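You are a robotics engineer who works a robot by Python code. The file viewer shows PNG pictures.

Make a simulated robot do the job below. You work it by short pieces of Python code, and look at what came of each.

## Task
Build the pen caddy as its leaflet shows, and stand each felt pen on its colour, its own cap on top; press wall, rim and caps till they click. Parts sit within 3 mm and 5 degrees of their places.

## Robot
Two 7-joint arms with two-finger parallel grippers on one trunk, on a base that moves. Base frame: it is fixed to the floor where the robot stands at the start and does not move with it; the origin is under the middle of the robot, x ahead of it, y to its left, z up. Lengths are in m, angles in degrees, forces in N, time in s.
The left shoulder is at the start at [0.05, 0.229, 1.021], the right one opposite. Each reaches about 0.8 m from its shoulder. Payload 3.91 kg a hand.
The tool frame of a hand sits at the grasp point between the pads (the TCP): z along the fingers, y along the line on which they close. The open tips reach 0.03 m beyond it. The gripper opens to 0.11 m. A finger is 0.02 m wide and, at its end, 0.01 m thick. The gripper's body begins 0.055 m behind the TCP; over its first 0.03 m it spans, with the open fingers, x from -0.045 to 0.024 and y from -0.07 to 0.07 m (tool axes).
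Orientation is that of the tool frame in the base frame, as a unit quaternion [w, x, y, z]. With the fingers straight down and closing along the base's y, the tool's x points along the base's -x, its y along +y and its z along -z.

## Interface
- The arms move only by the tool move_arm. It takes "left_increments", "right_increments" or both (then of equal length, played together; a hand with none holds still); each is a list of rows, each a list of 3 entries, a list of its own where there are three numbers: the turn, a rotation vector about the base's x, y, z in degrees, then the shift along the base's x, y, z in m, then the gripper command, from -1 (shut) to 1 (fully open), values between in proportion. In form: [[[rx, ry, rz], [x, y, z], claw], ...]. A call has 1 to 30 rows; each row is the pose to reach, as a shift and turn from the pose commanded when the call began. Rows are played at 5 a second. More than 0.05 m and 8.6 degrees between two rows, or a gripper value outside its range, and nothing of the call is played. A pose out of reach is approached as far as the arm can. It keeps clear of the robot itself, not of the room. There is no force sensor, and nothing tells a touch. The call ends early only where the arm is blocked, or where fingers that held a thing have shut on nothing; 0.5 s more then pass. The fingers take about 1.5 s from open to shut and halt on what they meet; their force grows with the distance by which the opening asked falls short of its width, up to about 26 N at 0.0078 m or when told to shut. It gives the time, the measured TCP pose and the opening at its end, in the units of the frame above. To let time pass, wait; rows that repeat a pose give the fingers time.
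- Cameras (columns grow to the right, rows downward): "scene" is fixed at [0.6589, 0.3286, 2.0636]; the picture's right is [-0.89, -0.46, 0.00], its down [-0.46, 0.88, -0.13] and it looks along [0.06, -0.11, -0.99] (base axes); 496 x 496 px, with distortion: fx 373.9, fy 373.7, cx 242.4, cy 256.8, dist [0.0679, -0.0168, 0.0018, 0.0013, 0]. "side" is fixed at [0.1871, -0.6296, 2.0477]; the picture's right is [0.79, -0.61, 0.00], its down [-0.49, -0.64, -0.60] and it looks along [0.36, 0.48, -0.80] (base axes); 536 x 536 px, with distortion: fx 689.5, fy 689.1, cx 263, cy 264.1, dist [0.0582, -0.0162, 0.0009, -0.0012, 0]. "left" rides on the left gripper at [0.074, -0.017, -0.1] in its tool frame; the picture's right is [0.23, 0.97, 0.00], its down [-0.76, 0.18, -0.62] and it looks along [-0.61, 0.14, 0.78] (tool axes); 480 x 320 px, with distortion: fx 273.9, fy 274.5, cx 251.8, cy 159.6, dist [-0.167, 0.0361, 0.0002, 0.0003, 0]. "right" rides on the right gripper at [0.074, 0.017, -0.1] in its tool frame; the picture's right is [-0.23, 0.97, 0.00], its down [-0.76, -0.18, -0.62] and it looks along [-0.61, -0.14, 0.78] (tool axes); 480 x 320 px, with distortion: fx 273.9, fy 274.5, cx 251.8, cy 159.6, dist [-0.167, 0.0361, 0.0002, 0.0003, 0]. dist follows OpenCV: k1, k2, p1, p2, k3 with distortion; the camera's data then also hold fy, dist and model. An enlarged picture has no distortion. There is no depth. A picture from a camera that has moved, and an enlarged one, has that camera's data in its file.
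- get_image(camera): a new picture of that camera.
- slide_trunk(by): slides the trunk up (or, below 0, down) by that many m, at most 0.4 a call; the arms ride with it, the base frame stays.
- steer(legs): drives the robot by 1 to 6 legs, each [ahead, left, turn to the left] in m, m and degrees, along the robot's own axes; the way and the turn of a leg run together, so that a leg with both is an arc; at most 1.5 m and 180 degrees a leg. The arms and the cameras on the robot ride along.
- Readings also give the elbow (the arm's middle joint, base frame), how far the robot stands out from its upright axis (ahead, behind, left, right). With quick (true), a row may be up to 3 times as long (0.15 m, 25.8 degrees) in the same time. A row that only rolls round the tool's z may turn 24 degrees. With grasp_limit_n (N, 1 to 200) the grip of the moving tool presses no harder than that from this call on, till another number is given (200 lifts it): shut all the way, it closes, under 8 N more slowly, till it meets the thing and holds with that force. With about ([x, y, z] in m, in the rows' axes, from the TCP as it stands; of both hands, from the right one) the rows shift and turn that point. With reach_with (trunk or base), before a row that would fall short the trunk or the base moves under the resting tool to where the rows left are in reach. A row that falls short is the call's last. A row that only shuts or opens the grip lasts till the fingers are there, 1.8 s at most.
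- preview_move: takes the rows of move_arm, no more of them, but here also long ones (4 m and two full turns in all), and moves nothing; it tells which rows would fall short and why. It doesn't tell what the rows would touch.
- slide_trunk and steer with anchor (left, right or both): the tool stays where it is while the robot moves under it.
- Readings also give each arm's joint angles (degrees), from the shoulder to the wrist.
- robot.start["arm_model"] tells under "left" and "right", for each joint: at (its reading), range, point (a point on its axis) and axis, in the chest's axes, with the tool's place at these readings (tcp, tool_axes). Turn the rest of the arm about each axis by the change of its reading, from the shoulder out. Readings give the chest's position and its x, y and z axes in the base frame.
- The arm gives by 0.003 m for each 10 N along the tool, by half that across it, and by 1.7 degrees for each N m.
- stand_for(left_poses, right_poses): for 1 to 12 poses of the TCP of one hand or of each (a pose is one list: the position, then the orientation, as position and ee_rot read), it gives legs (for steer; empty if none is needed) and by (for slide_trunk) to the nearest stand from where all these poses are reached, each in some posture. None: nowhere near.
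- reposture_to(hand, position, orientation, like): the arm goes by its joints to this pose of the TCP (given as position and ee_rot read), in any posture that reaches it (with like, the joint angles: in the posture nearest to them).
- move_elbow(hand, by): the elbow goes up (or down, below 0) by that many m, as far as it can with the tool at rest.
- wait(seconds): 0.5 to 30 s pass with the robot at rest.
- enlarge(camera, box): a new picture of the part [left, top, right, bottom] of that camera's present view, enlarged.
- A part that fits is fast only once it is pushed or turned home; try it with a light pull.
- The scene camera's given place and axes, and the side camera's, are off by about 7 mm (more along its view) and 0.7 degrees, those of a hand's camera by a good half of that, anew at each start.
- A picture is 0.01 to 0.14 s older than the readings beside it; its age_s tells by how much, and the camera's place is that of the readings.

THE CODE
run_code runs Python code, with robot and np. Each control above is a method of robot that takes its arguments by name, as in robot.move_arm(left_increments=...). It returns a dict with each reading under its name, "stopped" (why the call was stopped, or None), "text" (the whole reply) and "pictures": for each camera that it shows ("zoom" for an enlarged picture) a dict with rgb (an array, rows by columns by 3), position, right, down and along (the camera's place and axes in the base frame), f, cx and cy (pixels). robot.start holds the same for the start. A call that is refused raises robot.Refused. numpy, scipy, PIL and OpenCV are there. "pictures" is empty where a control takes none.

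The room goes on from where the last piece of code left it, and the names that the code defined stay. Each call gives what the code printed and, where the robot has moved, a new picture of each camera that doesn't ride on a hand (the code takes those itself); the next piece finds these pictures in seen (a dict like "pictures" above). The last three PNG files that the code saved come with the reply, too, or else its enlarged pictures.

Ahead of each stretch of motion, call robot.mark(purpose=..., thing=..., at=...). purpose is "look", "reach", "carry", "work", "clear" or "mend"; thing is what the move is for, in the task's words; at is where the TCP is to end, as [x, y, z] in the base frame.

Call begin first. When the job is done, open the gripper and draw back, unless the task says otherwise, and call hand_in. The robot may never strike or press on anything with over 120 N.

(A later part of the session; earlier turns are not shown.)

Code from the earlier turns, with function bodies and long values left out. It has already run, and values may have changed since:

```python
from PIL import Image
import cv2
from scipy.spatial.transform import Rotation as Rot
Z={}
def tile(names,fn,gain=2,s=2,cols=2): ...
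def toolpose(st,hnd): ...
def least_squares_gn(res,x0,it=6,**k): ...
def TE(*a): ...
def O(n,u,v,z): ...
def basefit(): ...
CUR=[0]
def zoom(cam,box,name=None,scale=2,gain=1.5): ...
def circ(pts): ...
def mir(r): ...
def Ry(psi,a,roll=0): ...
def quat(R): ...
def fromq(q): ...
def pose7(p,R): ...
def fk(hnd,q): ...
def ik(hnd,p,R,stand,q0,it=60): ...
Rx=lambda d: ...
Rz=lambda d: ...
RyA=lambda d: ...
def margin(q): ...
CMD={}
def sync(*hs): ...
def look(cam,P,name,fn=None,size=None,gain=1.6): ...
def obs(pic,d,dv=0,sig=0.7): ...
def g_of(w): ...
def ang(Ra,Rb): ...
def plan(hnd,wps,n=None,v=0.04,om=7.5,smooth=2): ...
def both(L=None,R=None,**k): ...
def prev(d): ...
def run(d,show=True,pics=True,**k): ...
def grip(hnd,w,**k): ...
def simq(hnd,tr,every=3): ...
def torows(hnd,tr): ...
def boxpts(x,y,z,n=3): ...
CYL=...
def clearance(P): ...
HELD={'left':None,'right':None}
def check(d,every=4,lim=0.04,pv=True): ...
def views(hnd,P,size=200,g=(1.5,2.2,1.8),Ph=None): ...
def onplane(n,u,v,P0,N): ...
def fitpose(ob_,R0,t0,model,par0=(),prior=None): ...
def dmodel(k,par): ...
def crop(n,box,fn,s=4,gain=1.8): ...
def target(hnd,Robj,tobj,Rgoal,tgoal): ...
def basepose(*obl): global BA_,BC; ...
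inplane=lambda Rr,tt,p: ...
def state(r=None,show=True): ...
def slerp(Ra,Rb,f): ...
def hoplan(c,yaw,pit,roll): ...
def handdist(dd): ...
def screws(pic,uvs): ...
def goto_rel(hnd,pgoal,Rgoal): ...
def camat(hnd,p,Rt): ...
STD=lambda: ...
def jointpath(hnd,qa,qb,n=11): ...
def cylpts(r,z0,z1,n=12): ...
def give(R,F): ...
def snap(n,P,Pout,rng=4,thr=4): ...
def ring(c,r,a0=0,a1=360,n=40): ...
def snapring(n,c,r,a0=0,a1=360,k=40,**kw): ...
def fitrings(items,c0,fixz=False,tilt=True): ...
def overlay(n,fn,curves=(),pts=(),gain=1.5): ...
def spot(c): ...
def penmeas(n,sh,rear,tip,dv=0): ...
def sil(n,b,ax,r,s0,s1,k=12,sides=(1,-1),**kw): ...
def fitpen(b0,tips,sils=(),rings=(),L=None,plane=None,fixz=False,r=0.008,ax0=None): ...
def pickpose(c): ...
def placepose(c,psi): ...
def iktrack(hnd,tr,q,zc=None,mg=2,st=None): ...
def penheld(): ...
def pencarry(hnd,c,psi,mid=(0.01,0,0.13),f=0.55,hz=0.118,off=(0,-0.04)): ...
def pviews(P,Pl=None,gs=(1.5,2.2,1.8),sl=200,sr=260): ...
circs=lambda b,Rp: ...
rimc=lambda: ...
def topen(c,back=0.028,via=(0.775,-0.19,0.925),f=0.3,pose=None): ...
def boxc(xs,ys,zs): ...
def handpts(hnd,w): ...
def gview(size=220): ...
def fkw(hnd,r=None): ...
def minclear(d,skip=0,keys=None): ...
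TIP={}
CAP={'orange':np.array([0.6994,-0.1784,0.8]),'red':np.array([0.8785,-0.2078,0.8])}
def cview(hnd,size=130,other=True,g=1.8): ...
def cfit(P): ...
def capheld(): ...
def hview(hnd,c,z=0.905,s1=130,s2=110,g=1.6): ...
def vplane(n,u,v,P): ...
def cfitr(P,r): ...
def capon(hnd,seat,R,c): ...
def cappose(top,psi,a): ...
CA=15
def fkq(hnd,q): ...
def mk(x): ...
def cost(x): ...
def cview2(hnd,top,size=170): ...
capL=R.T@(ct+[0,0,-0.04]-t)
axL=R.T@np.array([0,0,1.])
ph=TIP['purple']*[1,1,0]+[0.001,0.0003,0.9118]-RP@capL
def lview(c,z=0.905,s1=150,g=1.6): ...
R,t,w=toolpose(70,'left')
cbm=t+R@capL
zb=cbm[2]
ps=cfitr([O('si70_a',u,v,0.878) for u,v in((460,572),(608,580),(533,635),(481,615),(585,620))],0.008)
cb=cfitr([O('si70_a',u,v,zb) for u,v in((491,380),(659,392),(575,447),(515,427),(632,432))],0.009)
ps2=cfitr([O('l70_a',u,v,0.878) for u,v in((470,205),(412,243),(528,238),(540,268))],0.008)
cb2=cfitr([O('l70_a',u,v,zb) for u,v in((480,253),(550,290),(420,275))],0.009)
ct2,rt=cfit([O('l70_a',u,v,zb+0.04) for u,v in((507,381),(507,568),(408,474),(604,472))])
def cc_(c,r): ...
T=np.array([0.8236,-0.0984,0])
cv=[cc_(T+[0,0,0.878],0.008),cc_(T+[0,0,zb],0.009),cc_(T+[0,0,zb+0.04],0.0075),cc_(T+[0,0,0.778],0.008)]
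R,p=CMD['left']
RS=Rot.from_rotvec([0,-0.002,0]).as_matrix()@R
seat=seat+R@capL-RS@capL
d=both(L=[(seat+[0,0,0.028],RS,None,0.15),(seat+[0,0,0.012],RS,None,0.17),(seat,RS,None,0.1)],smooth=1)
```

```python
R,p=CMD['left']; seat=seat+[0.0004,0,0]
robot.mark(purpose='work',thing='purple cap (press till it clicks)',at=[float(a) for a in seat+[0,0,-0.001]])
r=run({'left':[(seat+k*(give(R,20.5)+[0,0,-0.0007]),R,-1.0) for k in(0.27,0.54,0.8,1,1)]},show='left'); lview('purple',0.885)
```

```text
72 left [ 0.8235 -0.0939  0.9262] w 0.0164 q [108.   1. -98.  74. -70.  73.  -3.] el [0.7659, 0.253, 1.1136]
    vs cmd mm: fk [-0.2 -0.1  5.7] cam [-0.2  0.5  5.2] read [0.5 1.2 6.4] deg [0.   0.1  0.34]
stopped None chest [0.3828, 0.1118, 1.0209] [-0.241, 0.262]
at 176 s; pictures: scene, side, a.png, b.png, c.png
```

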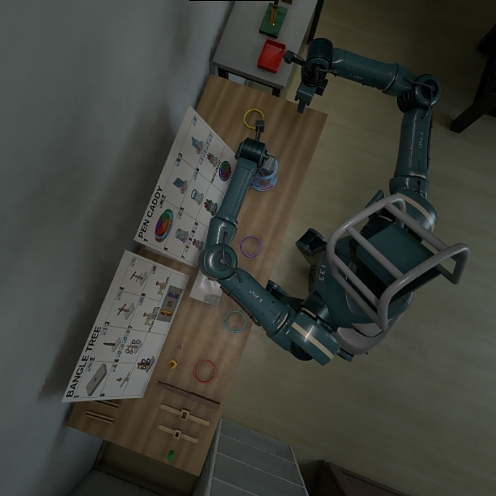

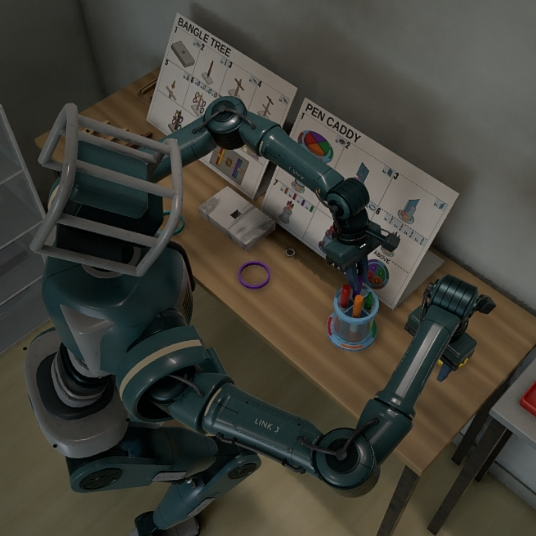

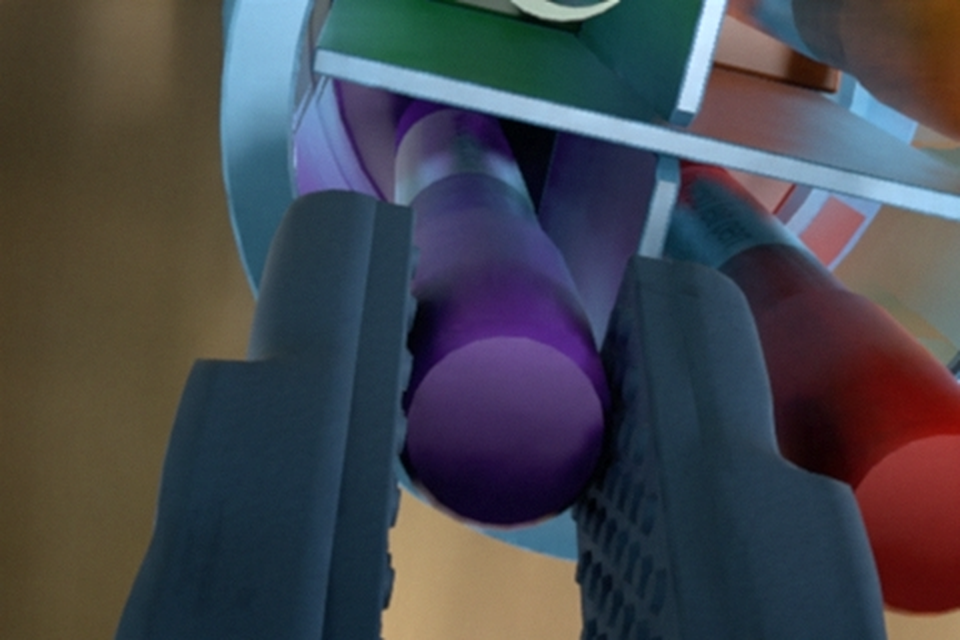

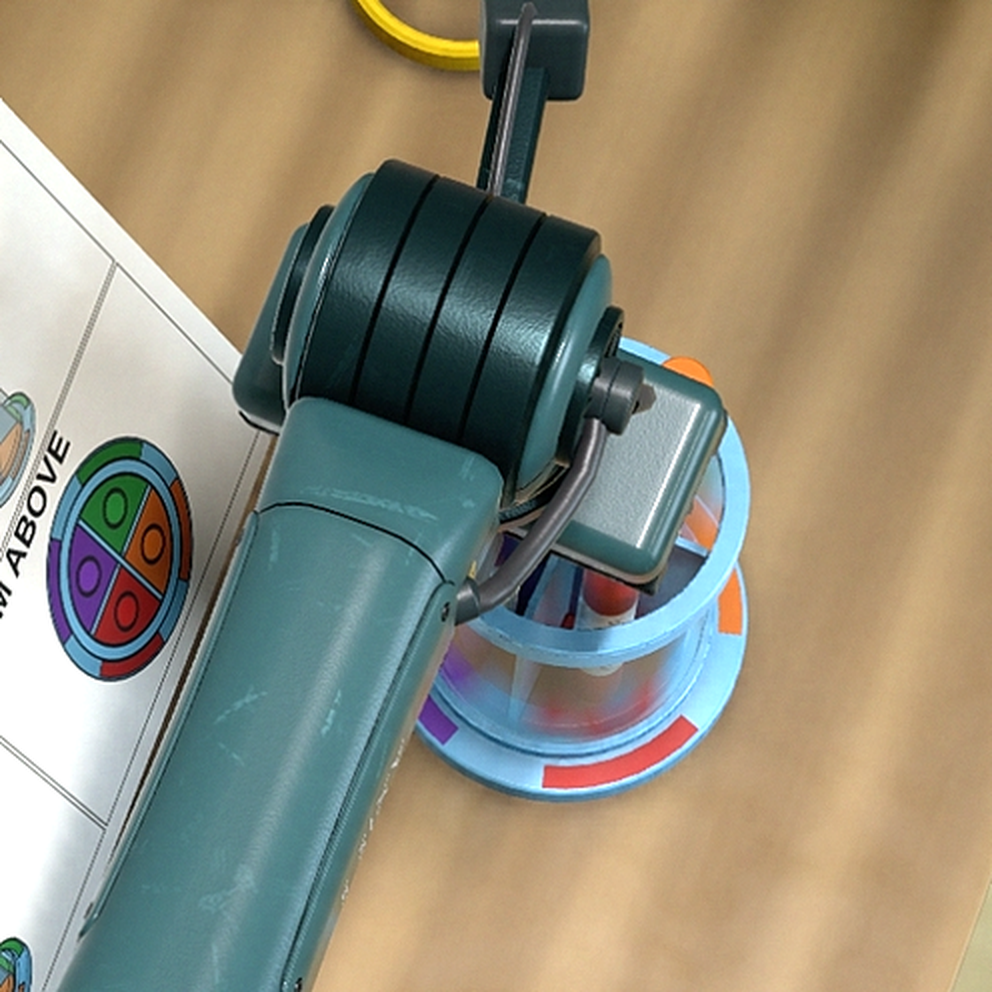

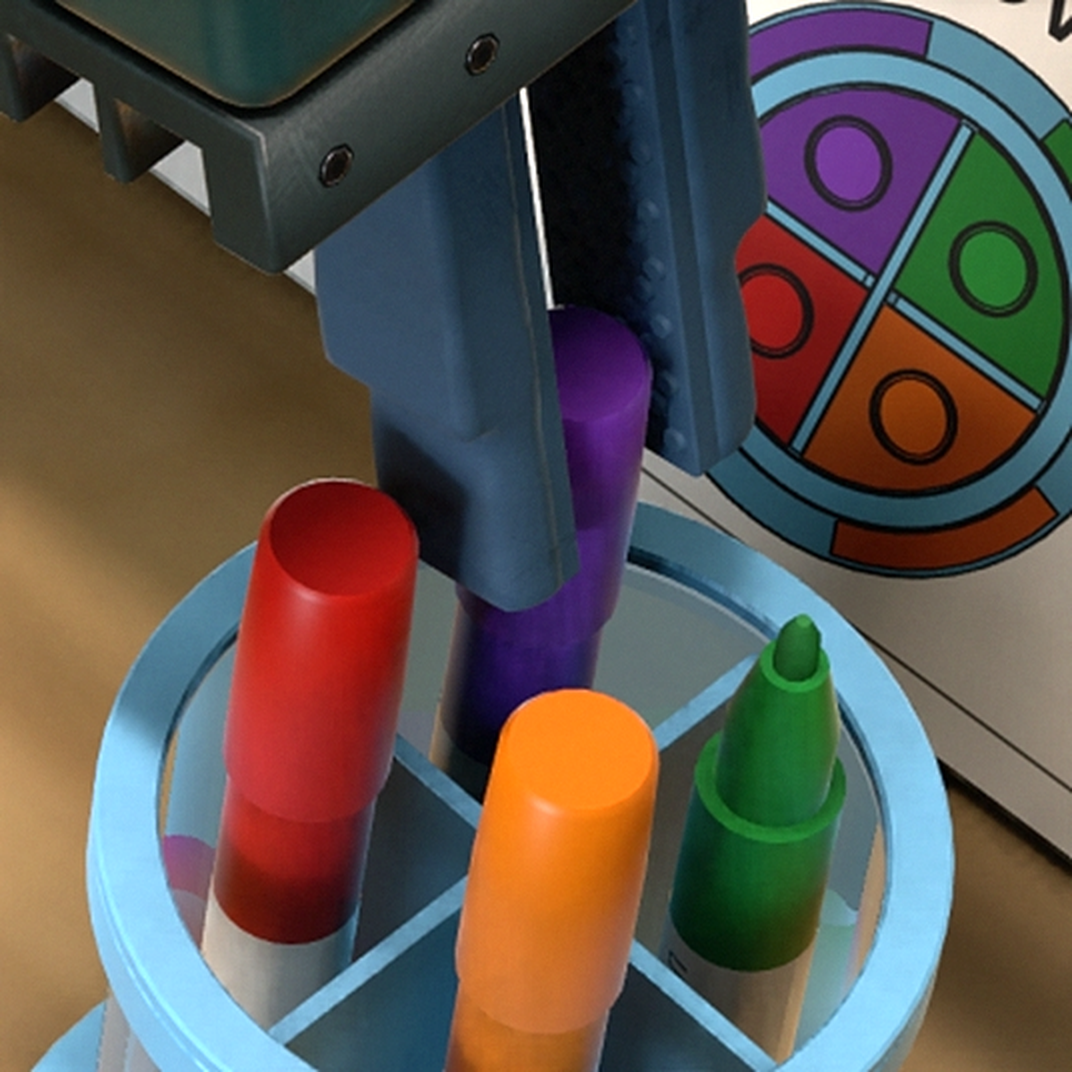

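```python
R,p=CMD['left']; robot.mark(purpose='work',thing='purple cap (light pull to check)',at=[float(a) for a in seat+[0,0,0.003]])
gv=give(R,20.5)
r=run({'left':[(seat+v,R,-1.0) for v in(0.55*gv+[0,0,-0.0007],np.array([0,0,-0.001]),np.array([0,0,0.0014]),np.array([0,0,0.0034]))]},show='left'); lview('purple',0.885)
def pair(n1,n2,box,fn,gain=3,s=4):
    ims=[cv2.resize(np.clip(Z[n]['rgb'][box[1]//2:box[3]//2,box[0]//2:box[2]//2]*float(gain),0,255).astype(np.uint8),None,fx=s,fy=s,interpolation=cv2.INTER_CUBIC) for n in(n1,n2)]
    Image.fromarray(np.hstack(ims)).save(fn)
pair('si72_a','si73_a',(400,480,700,860),'b.png',gain=3.5)
```

```text
73 left [ 0.823  -0.0933  0.9308] w 0.0164 q [108.   1. -98.  74. -70.  74.  -3.] el [0.7681, 0.25, 1.115]
    vs cmd mm: fk [-0.4  0.   0.5] cam [-0.7  0.6 -0.9] read [-0.6 -0.1  0.4] deg [0.13 0.03 0.25]
stopped None chest [0.3831, 0.1115, 1.0213] [-0.241, 0.262]
at 177 s; pictures: scene, side, a.png, c.png, b.png
```

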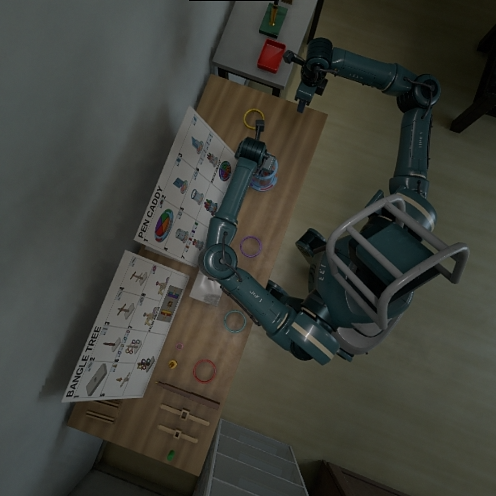

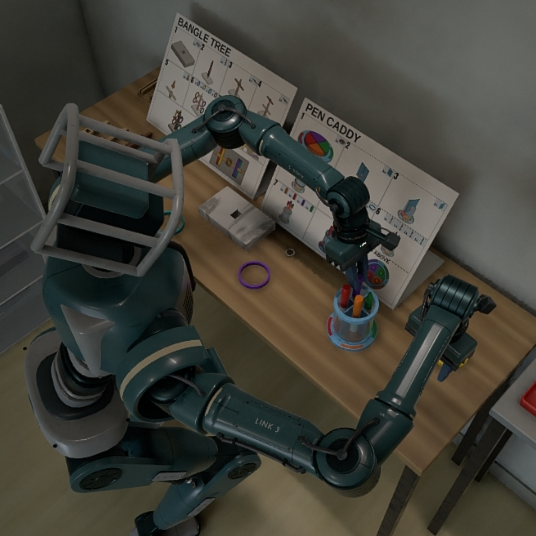

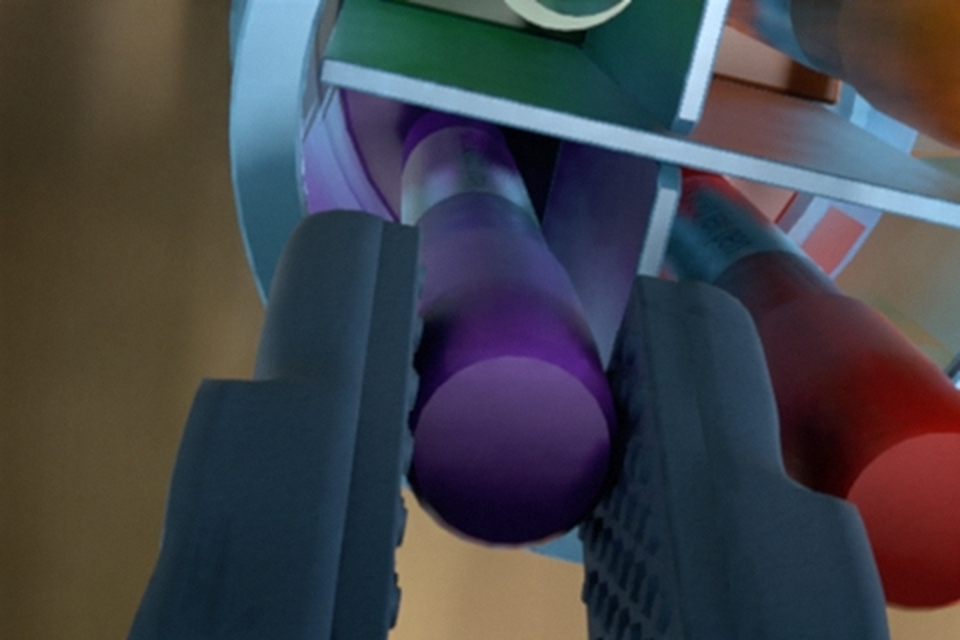

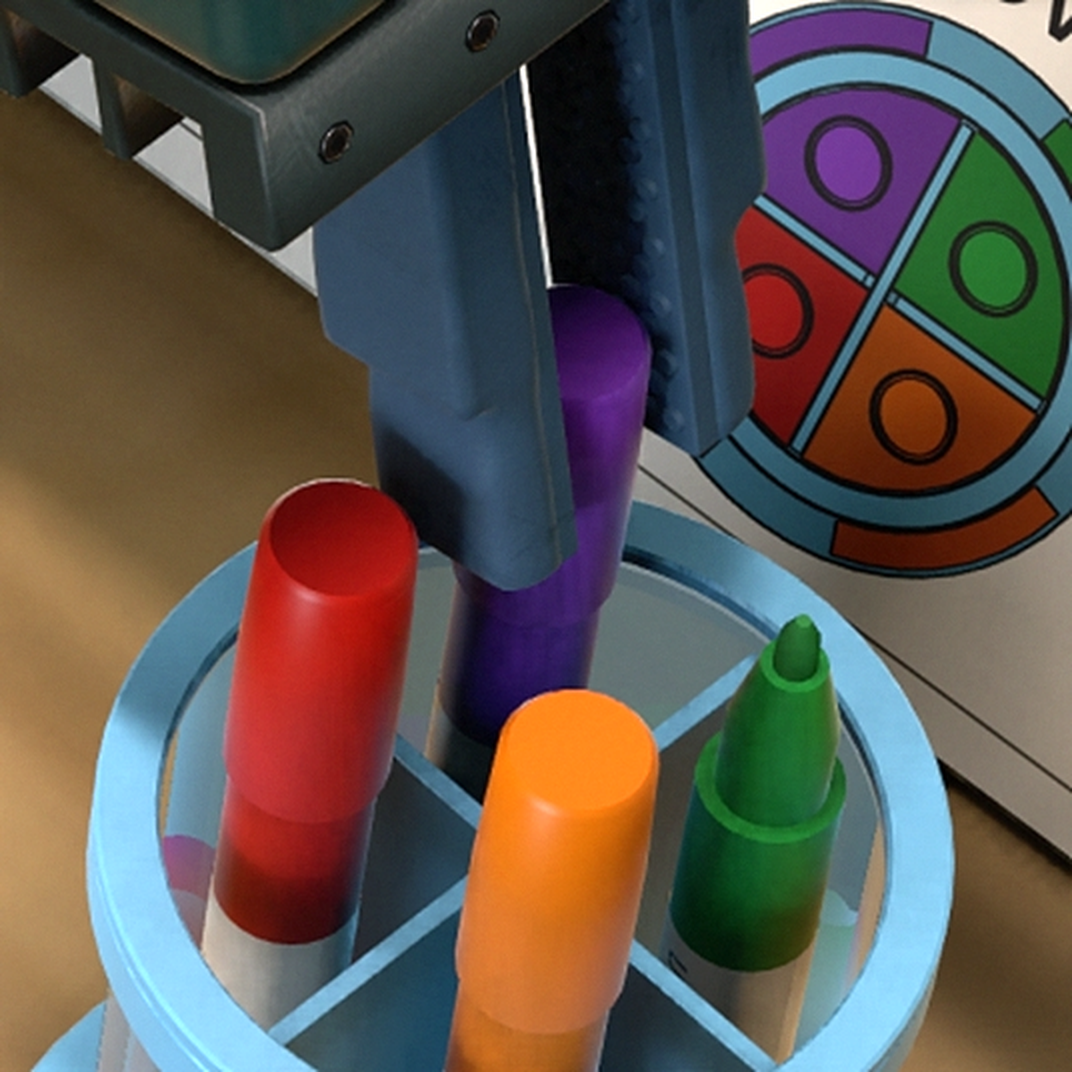

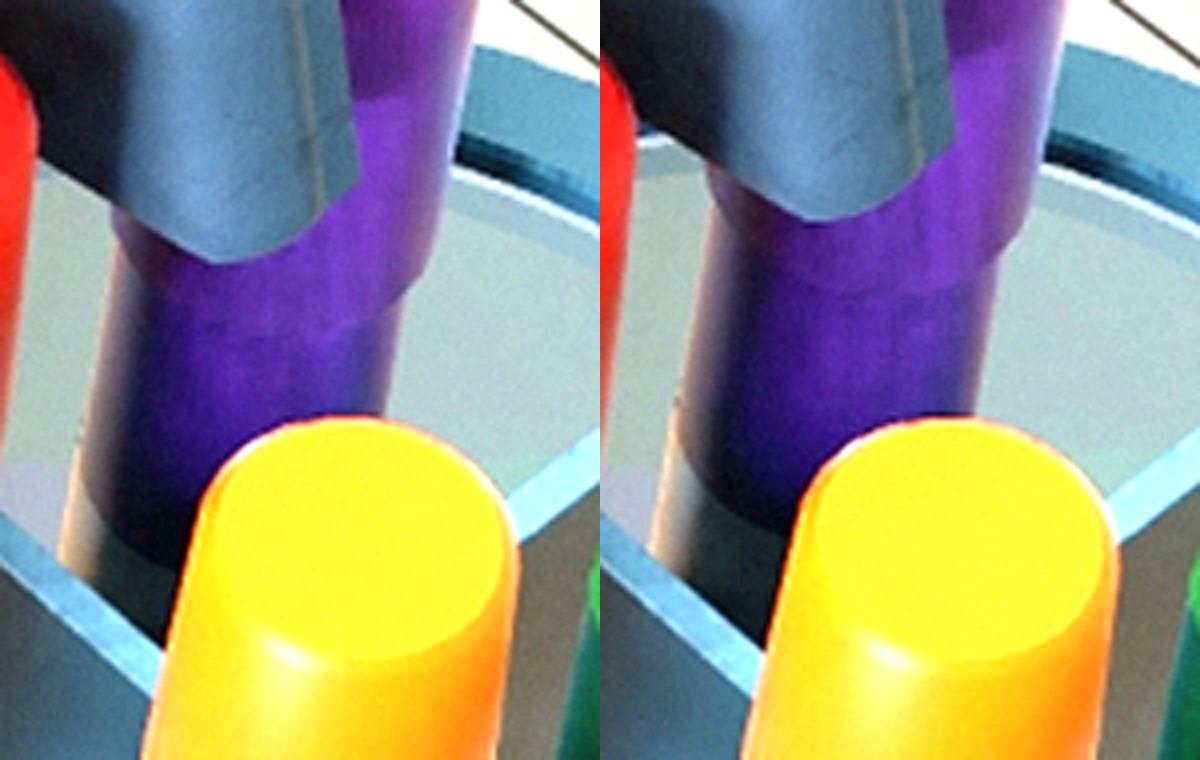

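```python
R,p=CMD['left']; p2=p+[0.0001,-0.0004,-0.0042]
robot.mark(purpose='carry',thing='capped purple felt pen',at=[float(a) for a in p2])
r=run({'left':[(p+[0.0001,-0.0004,-0.0025],R,-1.0),(p2,R,-1.0),(p2,R,-1.0)]},pics=False)
robot.mark(purpose='clear',thing='purple cap',at=[float(a) for a in p2+[0,0,0.035]])
r=grip('left',0.0245,show='left'); HELD['left']=None; lview('purple',0.895,s1=200)
CYL['ppen']=(0.8233,-0.0985,0.009,0.9185); CYL['tower']=(0.30,1.05,0.26,0.92)
gk,GK=cappose(CAP['green'],15,CA); gkc=gk+[0.001,0.0003,0]
R,p=CMD['left']
w=[(p+[0,0.001,0.028],R,None,0.35),(p+[-0.002,0.04,0.04],R,0.027,0.8),((0.765,0.42,0.93),slerp(R,GK,0.48),0.034),(gkc+[0.02,-0.06,0.075],GK,0.036),(gkc+[0,0,0.06],GK,0.036,0.8),(gkc+[0,0,0.03],GK,0.036,0.4)]
d=both(L=w,smooth=1); check(d,every=3)
print([round(float(minclear({'left':[x]},0,['open','rpen','gpen','ppen'])),3) for x in d['left'][:8]])
```

```text
74 left [ 0.8228 -0.0934  0.9277] w 0.0244 q [108.   1. -98.  74. -70.  73.  -3.] el [0.7658, 0.2503, 1.1128]
    vs cmd mm: fk [-0.9  0.1  1.2] cam [-0.9  1.4  1.6] read [-0.5  0.9  1.1] deg [0.09 0.07 0.23]
stopped None chest [0.3831, 0.1115, 1.0213] [-0.241, 0.262]
left {('hand', 'gpen'): (0.0175, 0), ('hand', 'ppen'): (0.0025, 1), ('hand', 'rpen'): (0.0043, 0), ('hand', 'caddy'): (0.0373, 0), ('hand', 'open'): (0.0175, 0), ('hand', 'grcap'): (0.0121, 29), ('hand', 'hub2'): (0.0292, 29)}
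   0 [ 0.8236 -0.0936  0.9349] [109.   1. -97.  74. -69.  74.  -4.] 0.0 el [0.765 0.251 1.118]
   3 [ 0.8203 -0.0459  0.9633] [112.  10. -96.  83. -68.  76.  -1.] 0.0 el [0.767 0.299 1.136]
   6 [0.807  0.0686 0.957 ] [116.  31. -99. 107. -70.  74.  12.] 0.0 el [0.752 0.414 1.141]
   9 [0.7931 0.1851 0.948 ] [ 121.   53. -102.  123.  -73.   77.   19.] 0.0 el [0.699 0.52  1.12 ]
   12 [0.7792 0.3016 0.9391] [ 125.   78. -105.  131.  -76.   85.   16.] 0.0 el [0.612 0.602 1.066]
   15 [0.7637 0.4176 0.9297] [ 127.  100. -103.  131.  -81.   97.    8.] 0.0 el [0.518 0.632 0.996]
   18 [0.732  0.5299 0.9158] [127. 118. -97. 126. -88. 106.   0.] 0.0 el [0.441 0.623 0.942]
   21 [0.6985 0.6417 0.9013] [126. 127. -91. 113. -98. 109.  -8.] 0.0 el [0.399 0.608 0.922]
   24 [0.6651 0.7525 0.8865] [ 124.  128.  -88.   95. -106.  106.  -14.] 0.0 el [0.391 0.607 0.925]
   27 [0.6406 0.8285 0.8616] [ 123.  125.  -87.   76. -110.  100.  -26.] 0.0 el [0.4   0.613 0.935]
   29 [0.6392 0.8327 0.8393] [ 124.  126.  -91.   75. -110.   97.  -27.] 0.0 el [0.398 0.61  0.929]
30 rows; every row is in reach
[0.003, 0.003, 0.013, 0.033, 0.065, 0.1, 0.137, 0.174]
at 178 s; pictures: scene, side, a.png, b.png, c.png
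```

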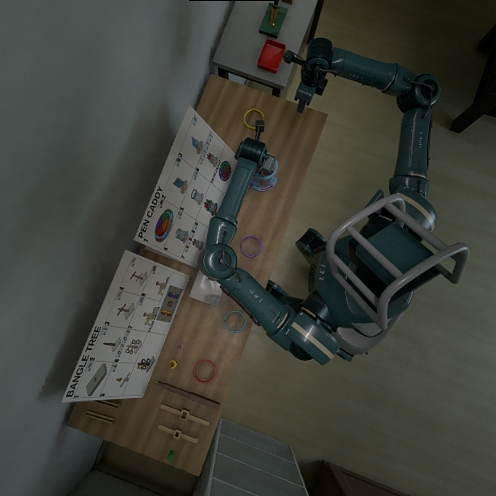

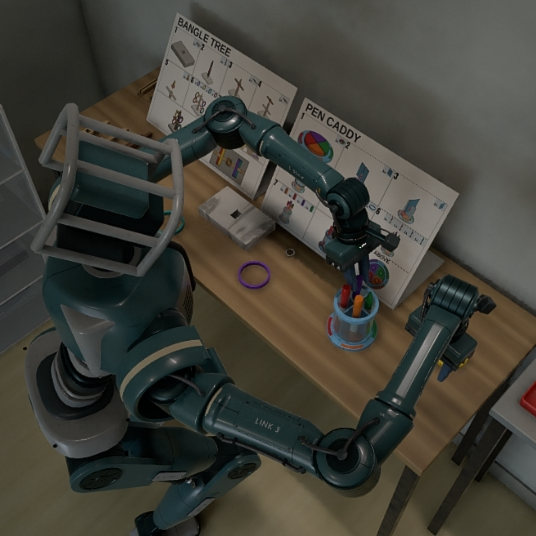

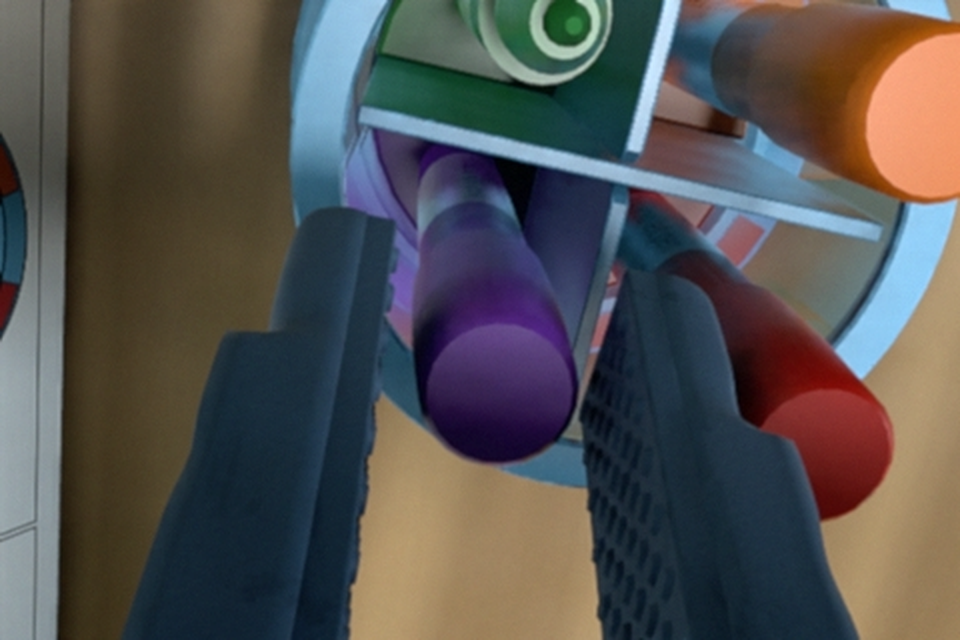

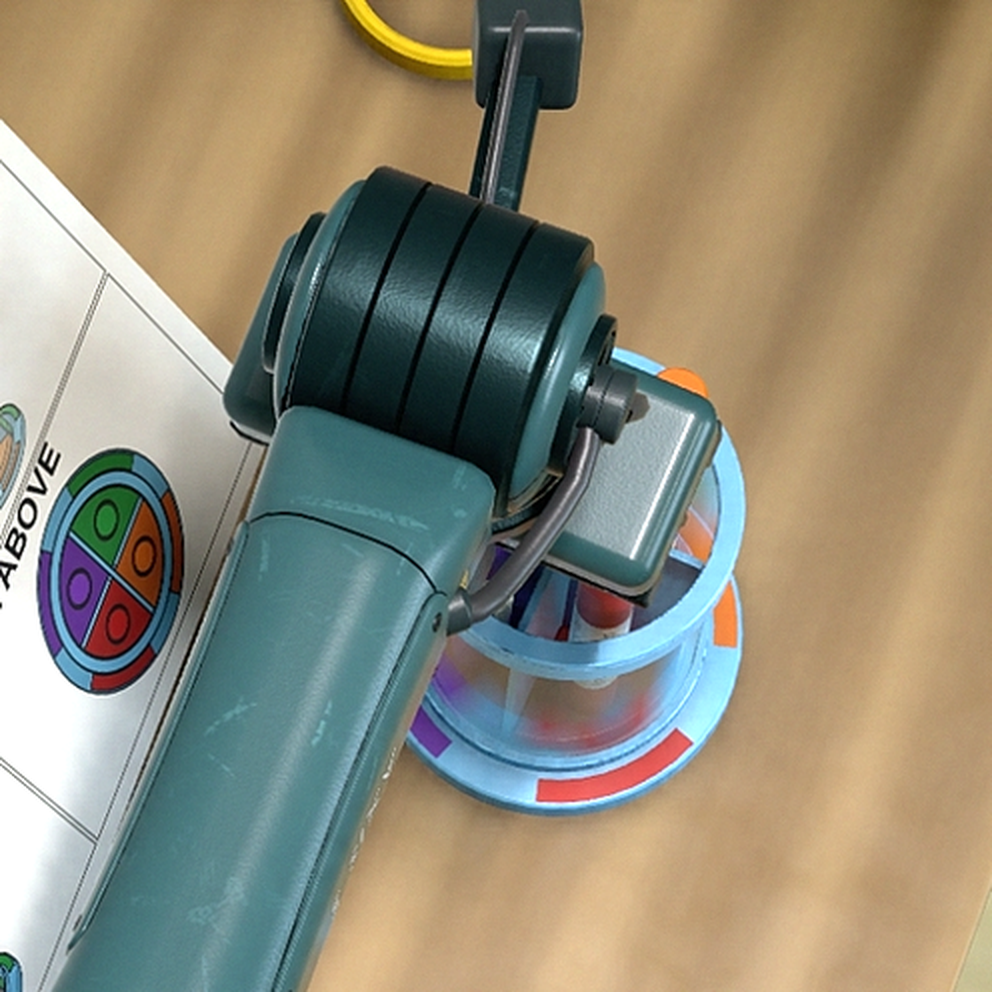

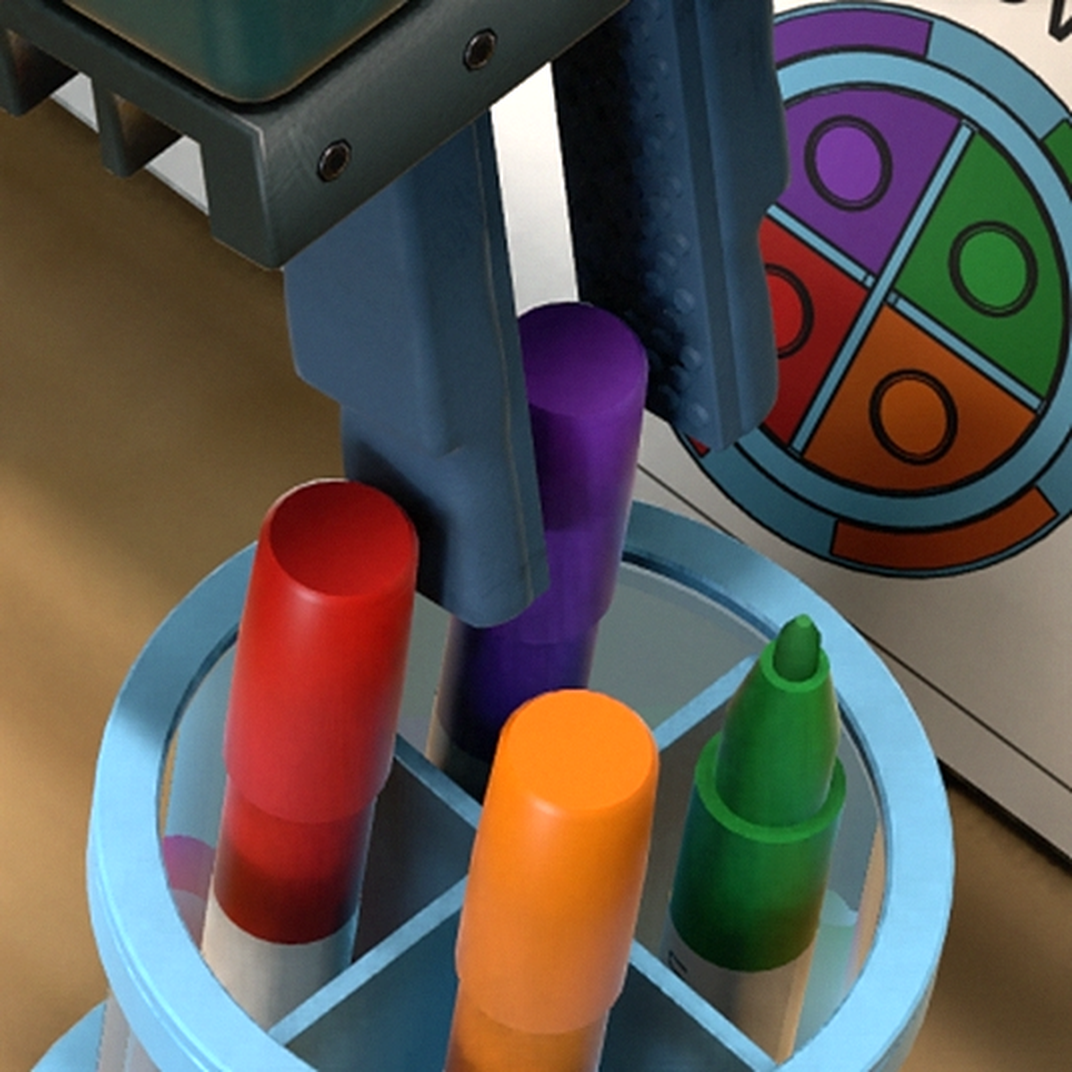

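```python
robot.mark(purpose='reach',thing='green cap',at=[float(a) for a in gkc])
r=run(d,show='left'); cview2('left',CAP['green'],150)
```

```text
75 left [0.6383 0.8326 0.839 ] w 0.0369 q [108. 126. -90.  75. -97.  87. -25.] el [0.379, 0.6107, 0.9679]
    vs cmd mm: fk [-0.6 -0.4  0.2] cam [-1.4  0.1 -1.1] read [-0.9  0.9 -0.7] deg [ 0.09 -0.15 -0.14]
stopped None chest [0.3831, 0.1115, 1.0215] [-0.241, 0.262]
at 185 s; pictures: scene, side, a.png, b.png, c.png
```

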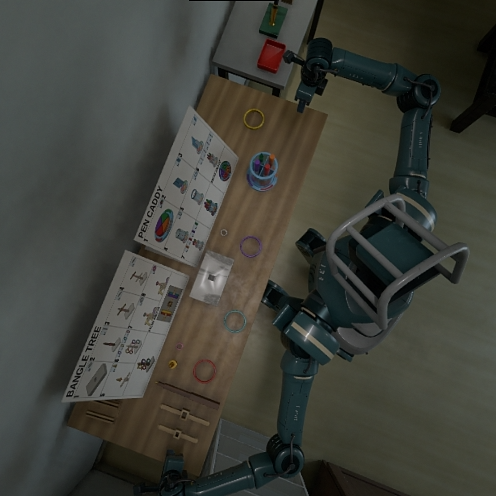

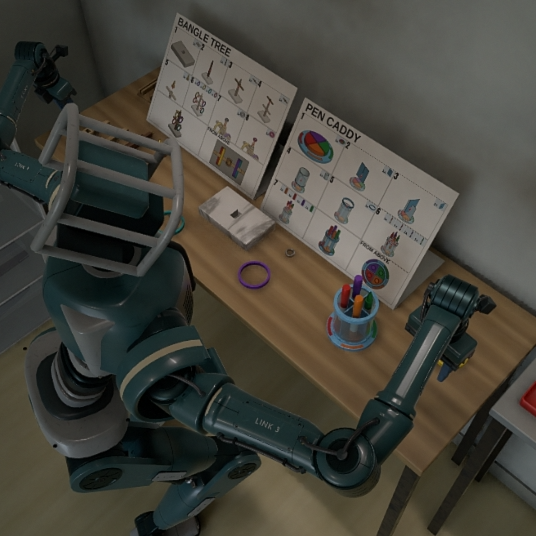

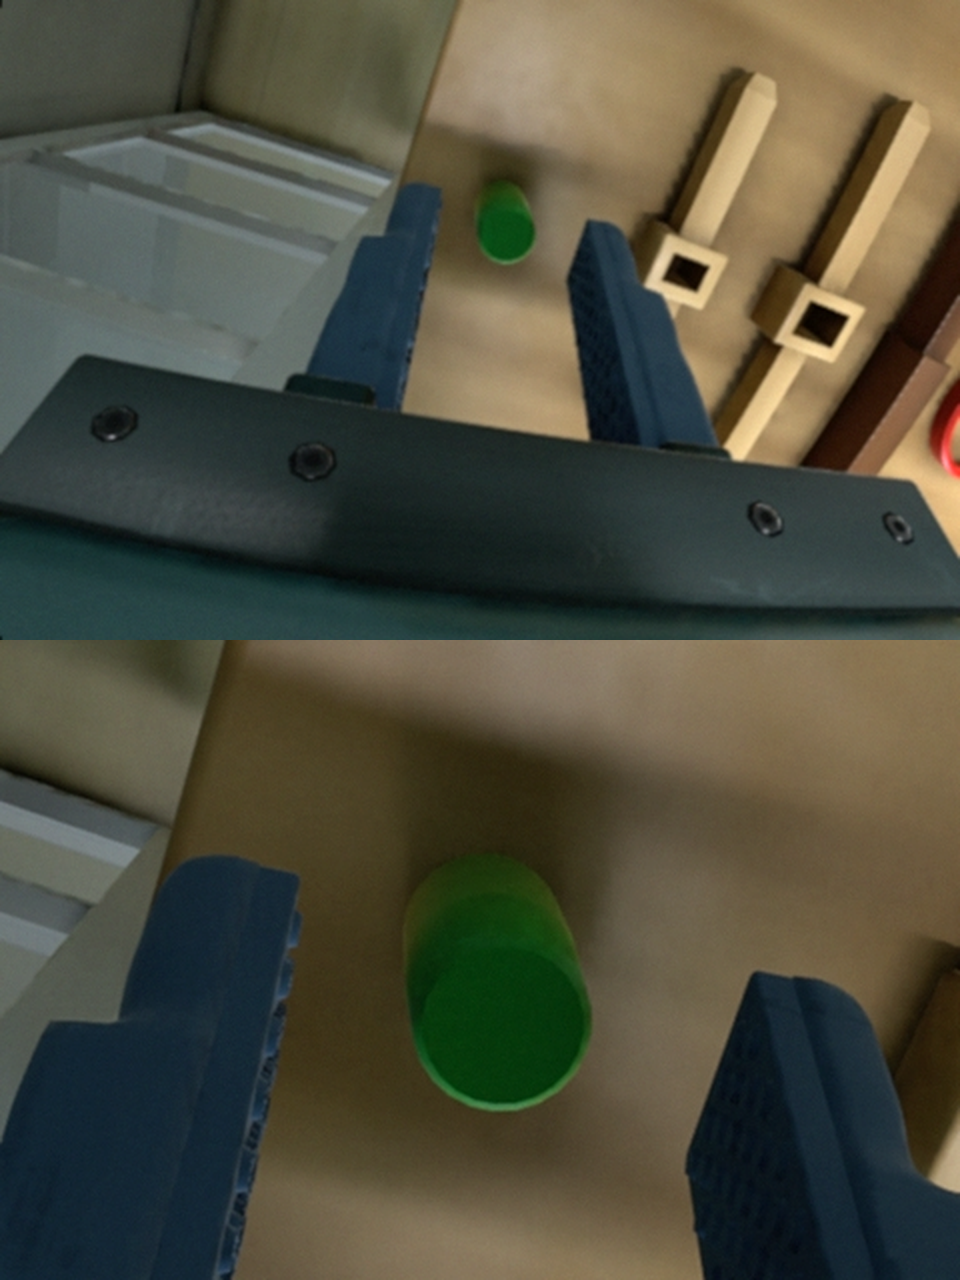

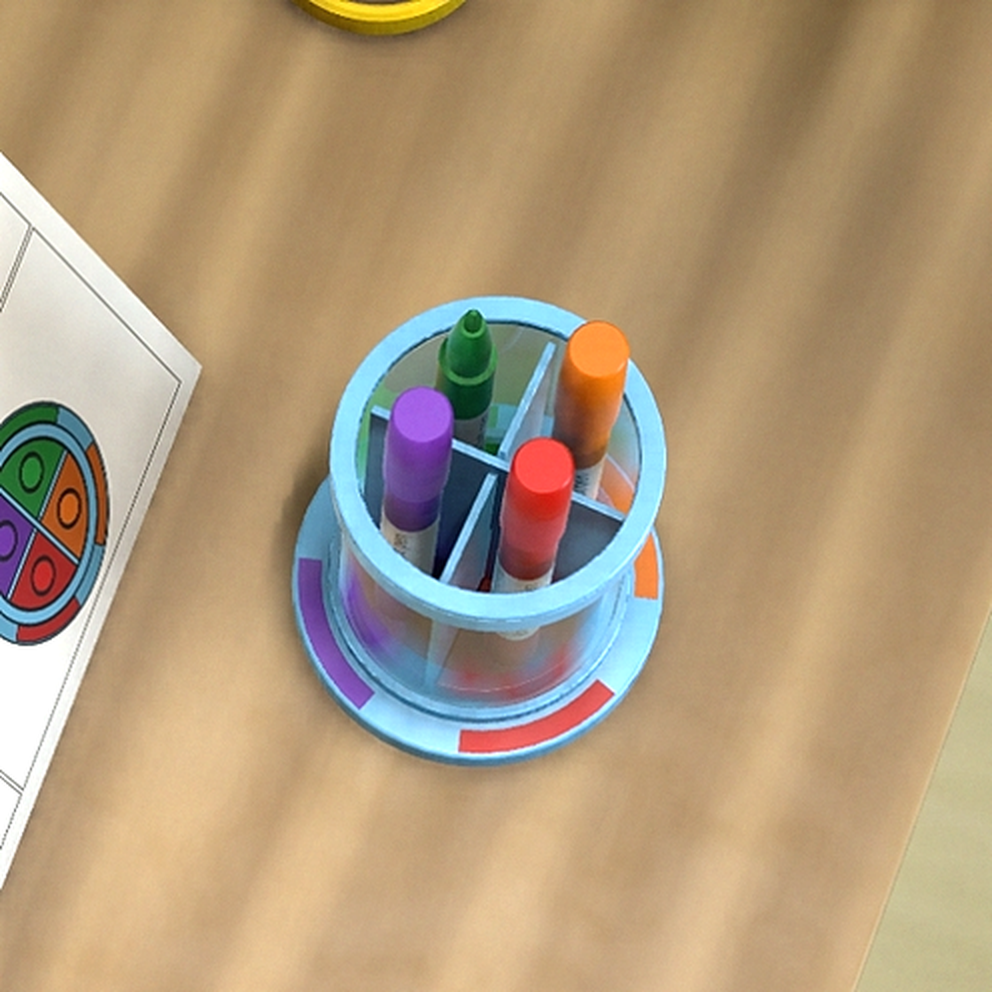

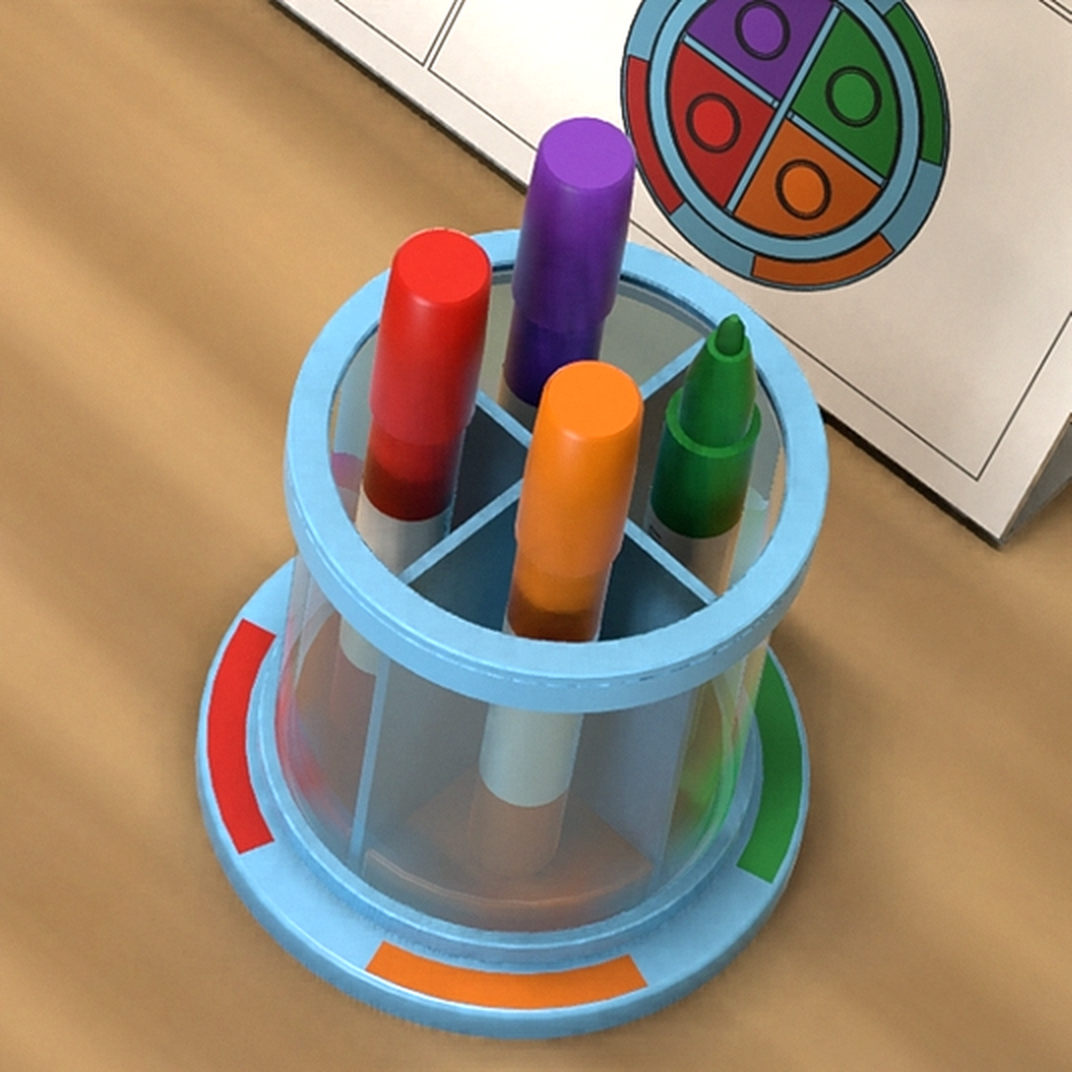

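```python
ct,rt=cfit([O('l75_a',u,v-640,0.8) for u,v in((502,948),(500,1103),(421,1025),(584,1023))]); print(ct,rt,CAP['green'])
print(O('l75',205,112,0),O('l75',392,176,0))
print(TE(('sc75_a',421,415),('si75_a',587,153)),spot('purple'))
R,t,w=toolpose(75,'left'); print((handpts('left',w)@R.T+t)[:,1].max())
```

```text
[0.6433 0.8328 0.8   ] 0.007381755777141494 [0.6433 0.8338 0.8   ]
[0.4471 1.2583 0.    ] [0.4827 0.9214 0.    ]
(array([ 0.8236, -0.0982,  0.9178]), array([0.2, 0.2])) [ 0.8231 -0.0986  0.778 ]
0.8889816496938406
at 185 s; pictures: none, as the robot has not moved
```

```python
CAP['green']=ct; gk,GK=cappose(ct,15,CA); pc,Rc=goto_rel('left',gk,GK)
d=both(L=[(pc+[0,0,0.022],Rc,0.033,0.3),(pc,Rc,0.03,0.25)],smooth=1)
r=run(d,show='left'); n=CUR[0]; look('left',CAP['green']+[0,0,-0.02],f'l{n}_a',size=170)
R,t,w=toolpose(n,'left'); o_=R.T@(ct+[0,0,-0.0105]-t); print(o_); assert np.abs(o_-[0,0,0.0205]).max()<0.002
r=grip('left',0.0,show='left'); m=CUR[0]; look('left',CAP['green']+[0,0,-0.02],f'l{m}_a',size=170); tile([f'l{n}_a',f'l{m}_a'],'a.png',gain=2)
```

```text
76 left [0.6383 0.8311 0.8096] w 0.0296 q [110. 127. -95.  75. -98.  84. -25.] el [0.3735, 0.6124, 0.9592]
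    vs cmd mm: fk [-0.9 -0.3  0.4] cam [-1.   0.2 -1.5] read [ 0.1 -1.1  0.4] deg [0.01 0.23 0.14]
stopped None chest [0.3831, 0.1115, 1.021] [-0.241, 0.262]
[ 0.0001 -0.0003  0.0208]
77 left [0.6385 0.8311 0.8099] w 0.0164 q [110. 127. -95.  75. -98.  84. -25.] el [0.3758, 0.6138, 0.9622]
    vs cmd mm: fk [-0.6 -0.3  1. ] cam [-1.1  0.2 -1.5] read [-0.  -1.1  0.4] deg [-0.01  0.12  0.17]
stopped None chest [0.3831, 0.1115, 1.021] [-0.241, 0.262]
at 187 s; pictures: scene, side, a.png
```

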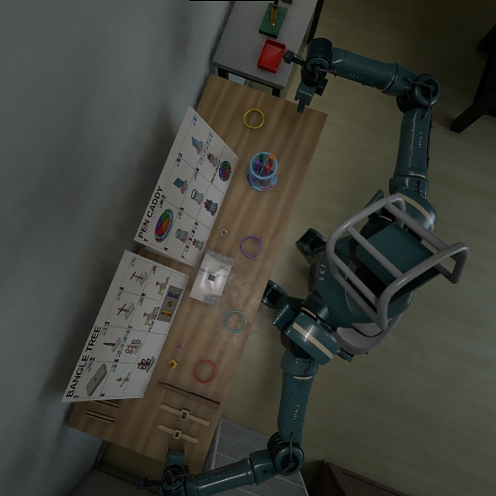

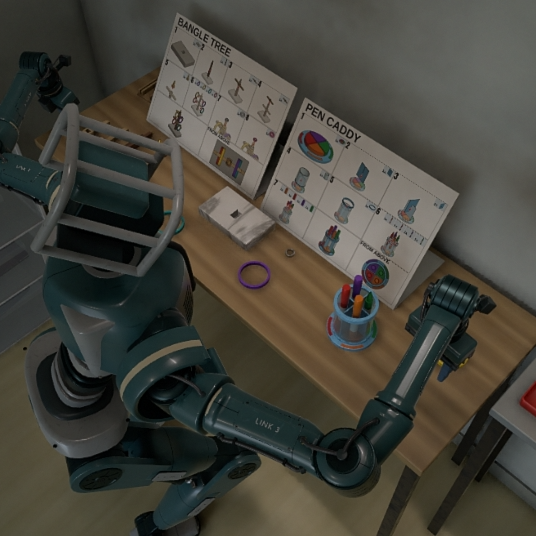

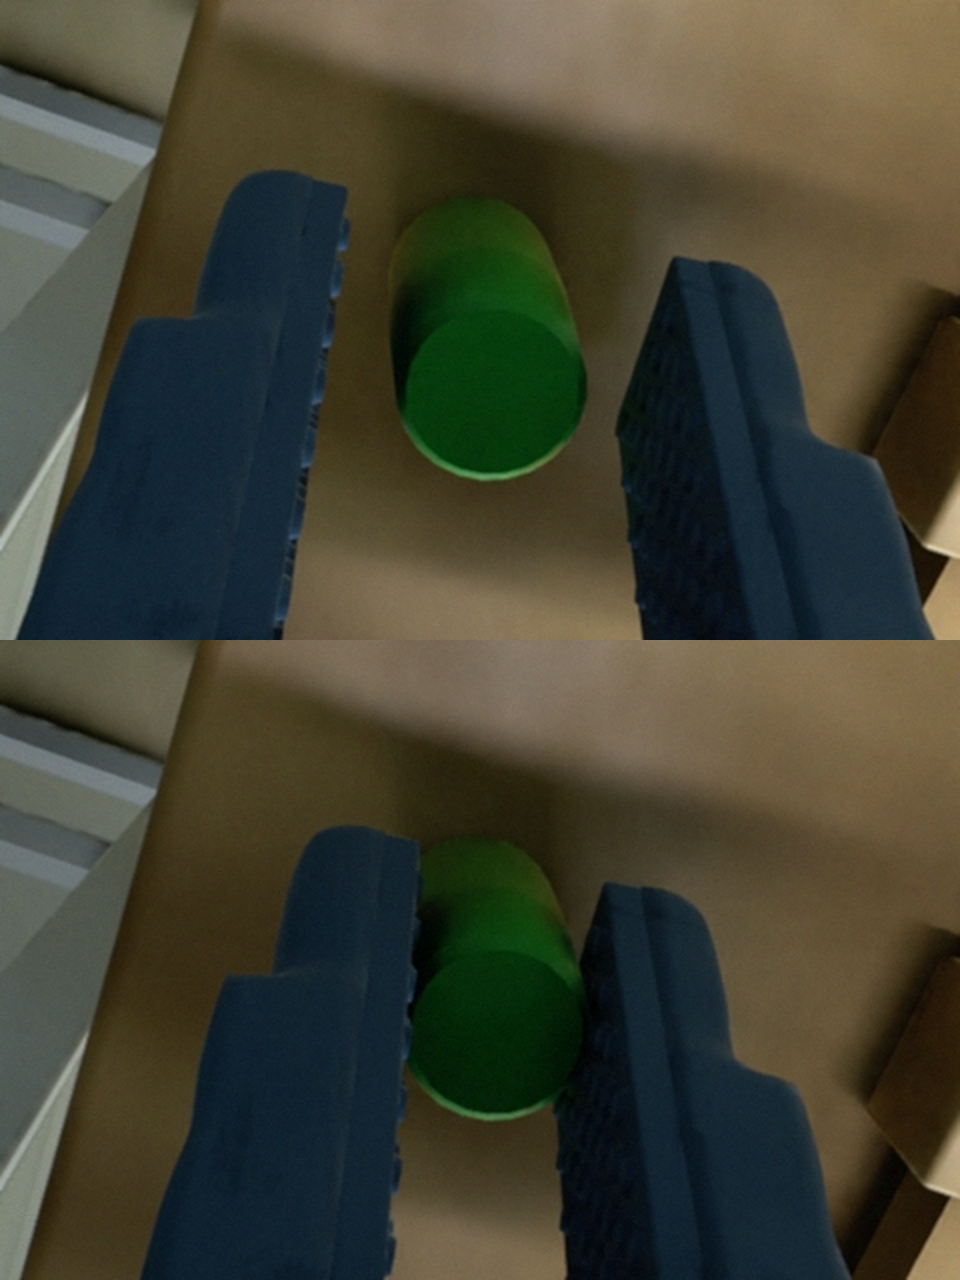

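```python
R,t,w=toolpose(77,'left')
ct,rt=cfit([O('l77_a',u,v-640,0.8) for u,v in((496,951),(495,1113),(411,1032),(581,1030))])
capL=R.T@(ct+[0,0,-0.04]-t); print(ct,rt,capL); capL[1]=0; axL=R.T@np.array([0,0,1.]); axL[1]=0
HELD['left']=cylpts(0.009,0,0.04,10)@Ry(0,CA)+capL; CYL.pop('grcap')
TIP['green']=np.array([0.8256,-0.1335,0.908])
R,p=CMD['left']; RP=Rot.from_rotvec([0,-0.002,0]).as_matrix()@Ry(-86.5,CA); ph=TIP['green']*[1,1,0]+[0.0002,0,0.9113]-RP@capL
w=[(p+[0,0,0.04],R,None,0.7),(p+[0.018,-0.06,0.085],R,None),((0.76,0.42,0.935),slerp(R,RP,0.52),None),(ph+[-0.004,0.08,0.029],RP,None),(ph+[0,0,0.027],RP,None,0.7),(ph,RP,None,0.27)]
d=both(L=w,smooth=1,v=0.044); check(d,every=4)
print([round(float(minclear({'left':[x]},0,['open','rpen','gpen','ppen','caddy'])),3) for x in d['left'][-10:]])
assert minclear({'left':d['left'][1:-2]})>0.01
robot.mark(purpose='carry',thing='green cap',at=[float(ph[0]),float(ph[1]),0.928])
r=run(d,show='left'); lview('green')
```

```text
[0.6434 0.8324 0.8   ] 0.007323574928117344 [-0.0077  0.      0.0496]
left {('hand', 'table'): (0.0364, 0), ('hand', 'hub2'): (0.0281, 0), ('held', 'table'): (0.018, 0), ('held', 'hub2'): (0.0293, 1), ('held', 'ppen'): (0.0171, 28), ('held', 'rpen'): (0.0275, 24), ('hand', 'ppen'): (0.0228, 28), ('held', 'gpen'): (0.0025, 28), ('held', 'open'): (0.0179, 28), ('hand', 'rpen'): (0.0262, 28), ('hand', 'open'): (0.0147, 28), ('hand', 'gpen'): (0.0208, 28)}
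   0 [0.6394 0.8302 0.828 ] [109. 127. -92.  76. -98.  86. -24.] 0.0 el [0.377 0.613 0.966]
   4 [0.6731 0.7167 0.9009] [106. 129. -82. 101. -94.  97. -10.] 0.0 el [0.364 0.61  0.974]
   8 [0.7207 0.5542 0.9196] [108. 121. -83. 124. -84.  99.  -2.] 0.0 el [0.405 0.624 0.98 ]
   12 [0.7633 0.3907 0.9385] [108.  95. -84. 132. -77.  94.  10.] 0.0 el [0.534 0.631 1.021]
   16 [0.7858 0.223  0.9582] [108.  61. -85. 126. -76.  88.  21.] 0.0 el [0.688 0.549 1.075]
   20 [0.8078 0.0553 0.978 ] [107.  29. -85. 103. -76.  85.  13.] 0.0 el [0.769 0.397 1.105]
   24 [ 0.8237 -0.0938  0.9891] [106.   0. -84.  69. -76.  86.  -3.] 0.0 el [0.765 0.244 1.111]
   28 [ 0.8254 -0.1281  0.9612] [104.  -6. -86.  62. -77.  83.  -5.] 0.0 el [0.758 0.211 1.097]
29 rows; every row is in reach
[0.164, 0.128, 0.09, 0.052, 0.024, 0.021, 0.019, 0.019, 0.01, 0.002]
78 left [ 0.8242 -0.1286  0.9617] w 0.0164 q [102.  -6. -84.  62. -80.  85.  -4.] el [0.7586, 0.21, 1.0904]
    vs cmd mm: fk [-1.2 -0.7  0.8] cam [-0.8  0.1 -0. ] read [-1.3 -0.2 -0. ] deg [-0.01  0.1   0.19]
stopped None chest [0.3831, 0.1114, 1.0214] [-0.241, 0.262]
at 193 s; pictures: scene, side, a.png, b.png, c.png
```

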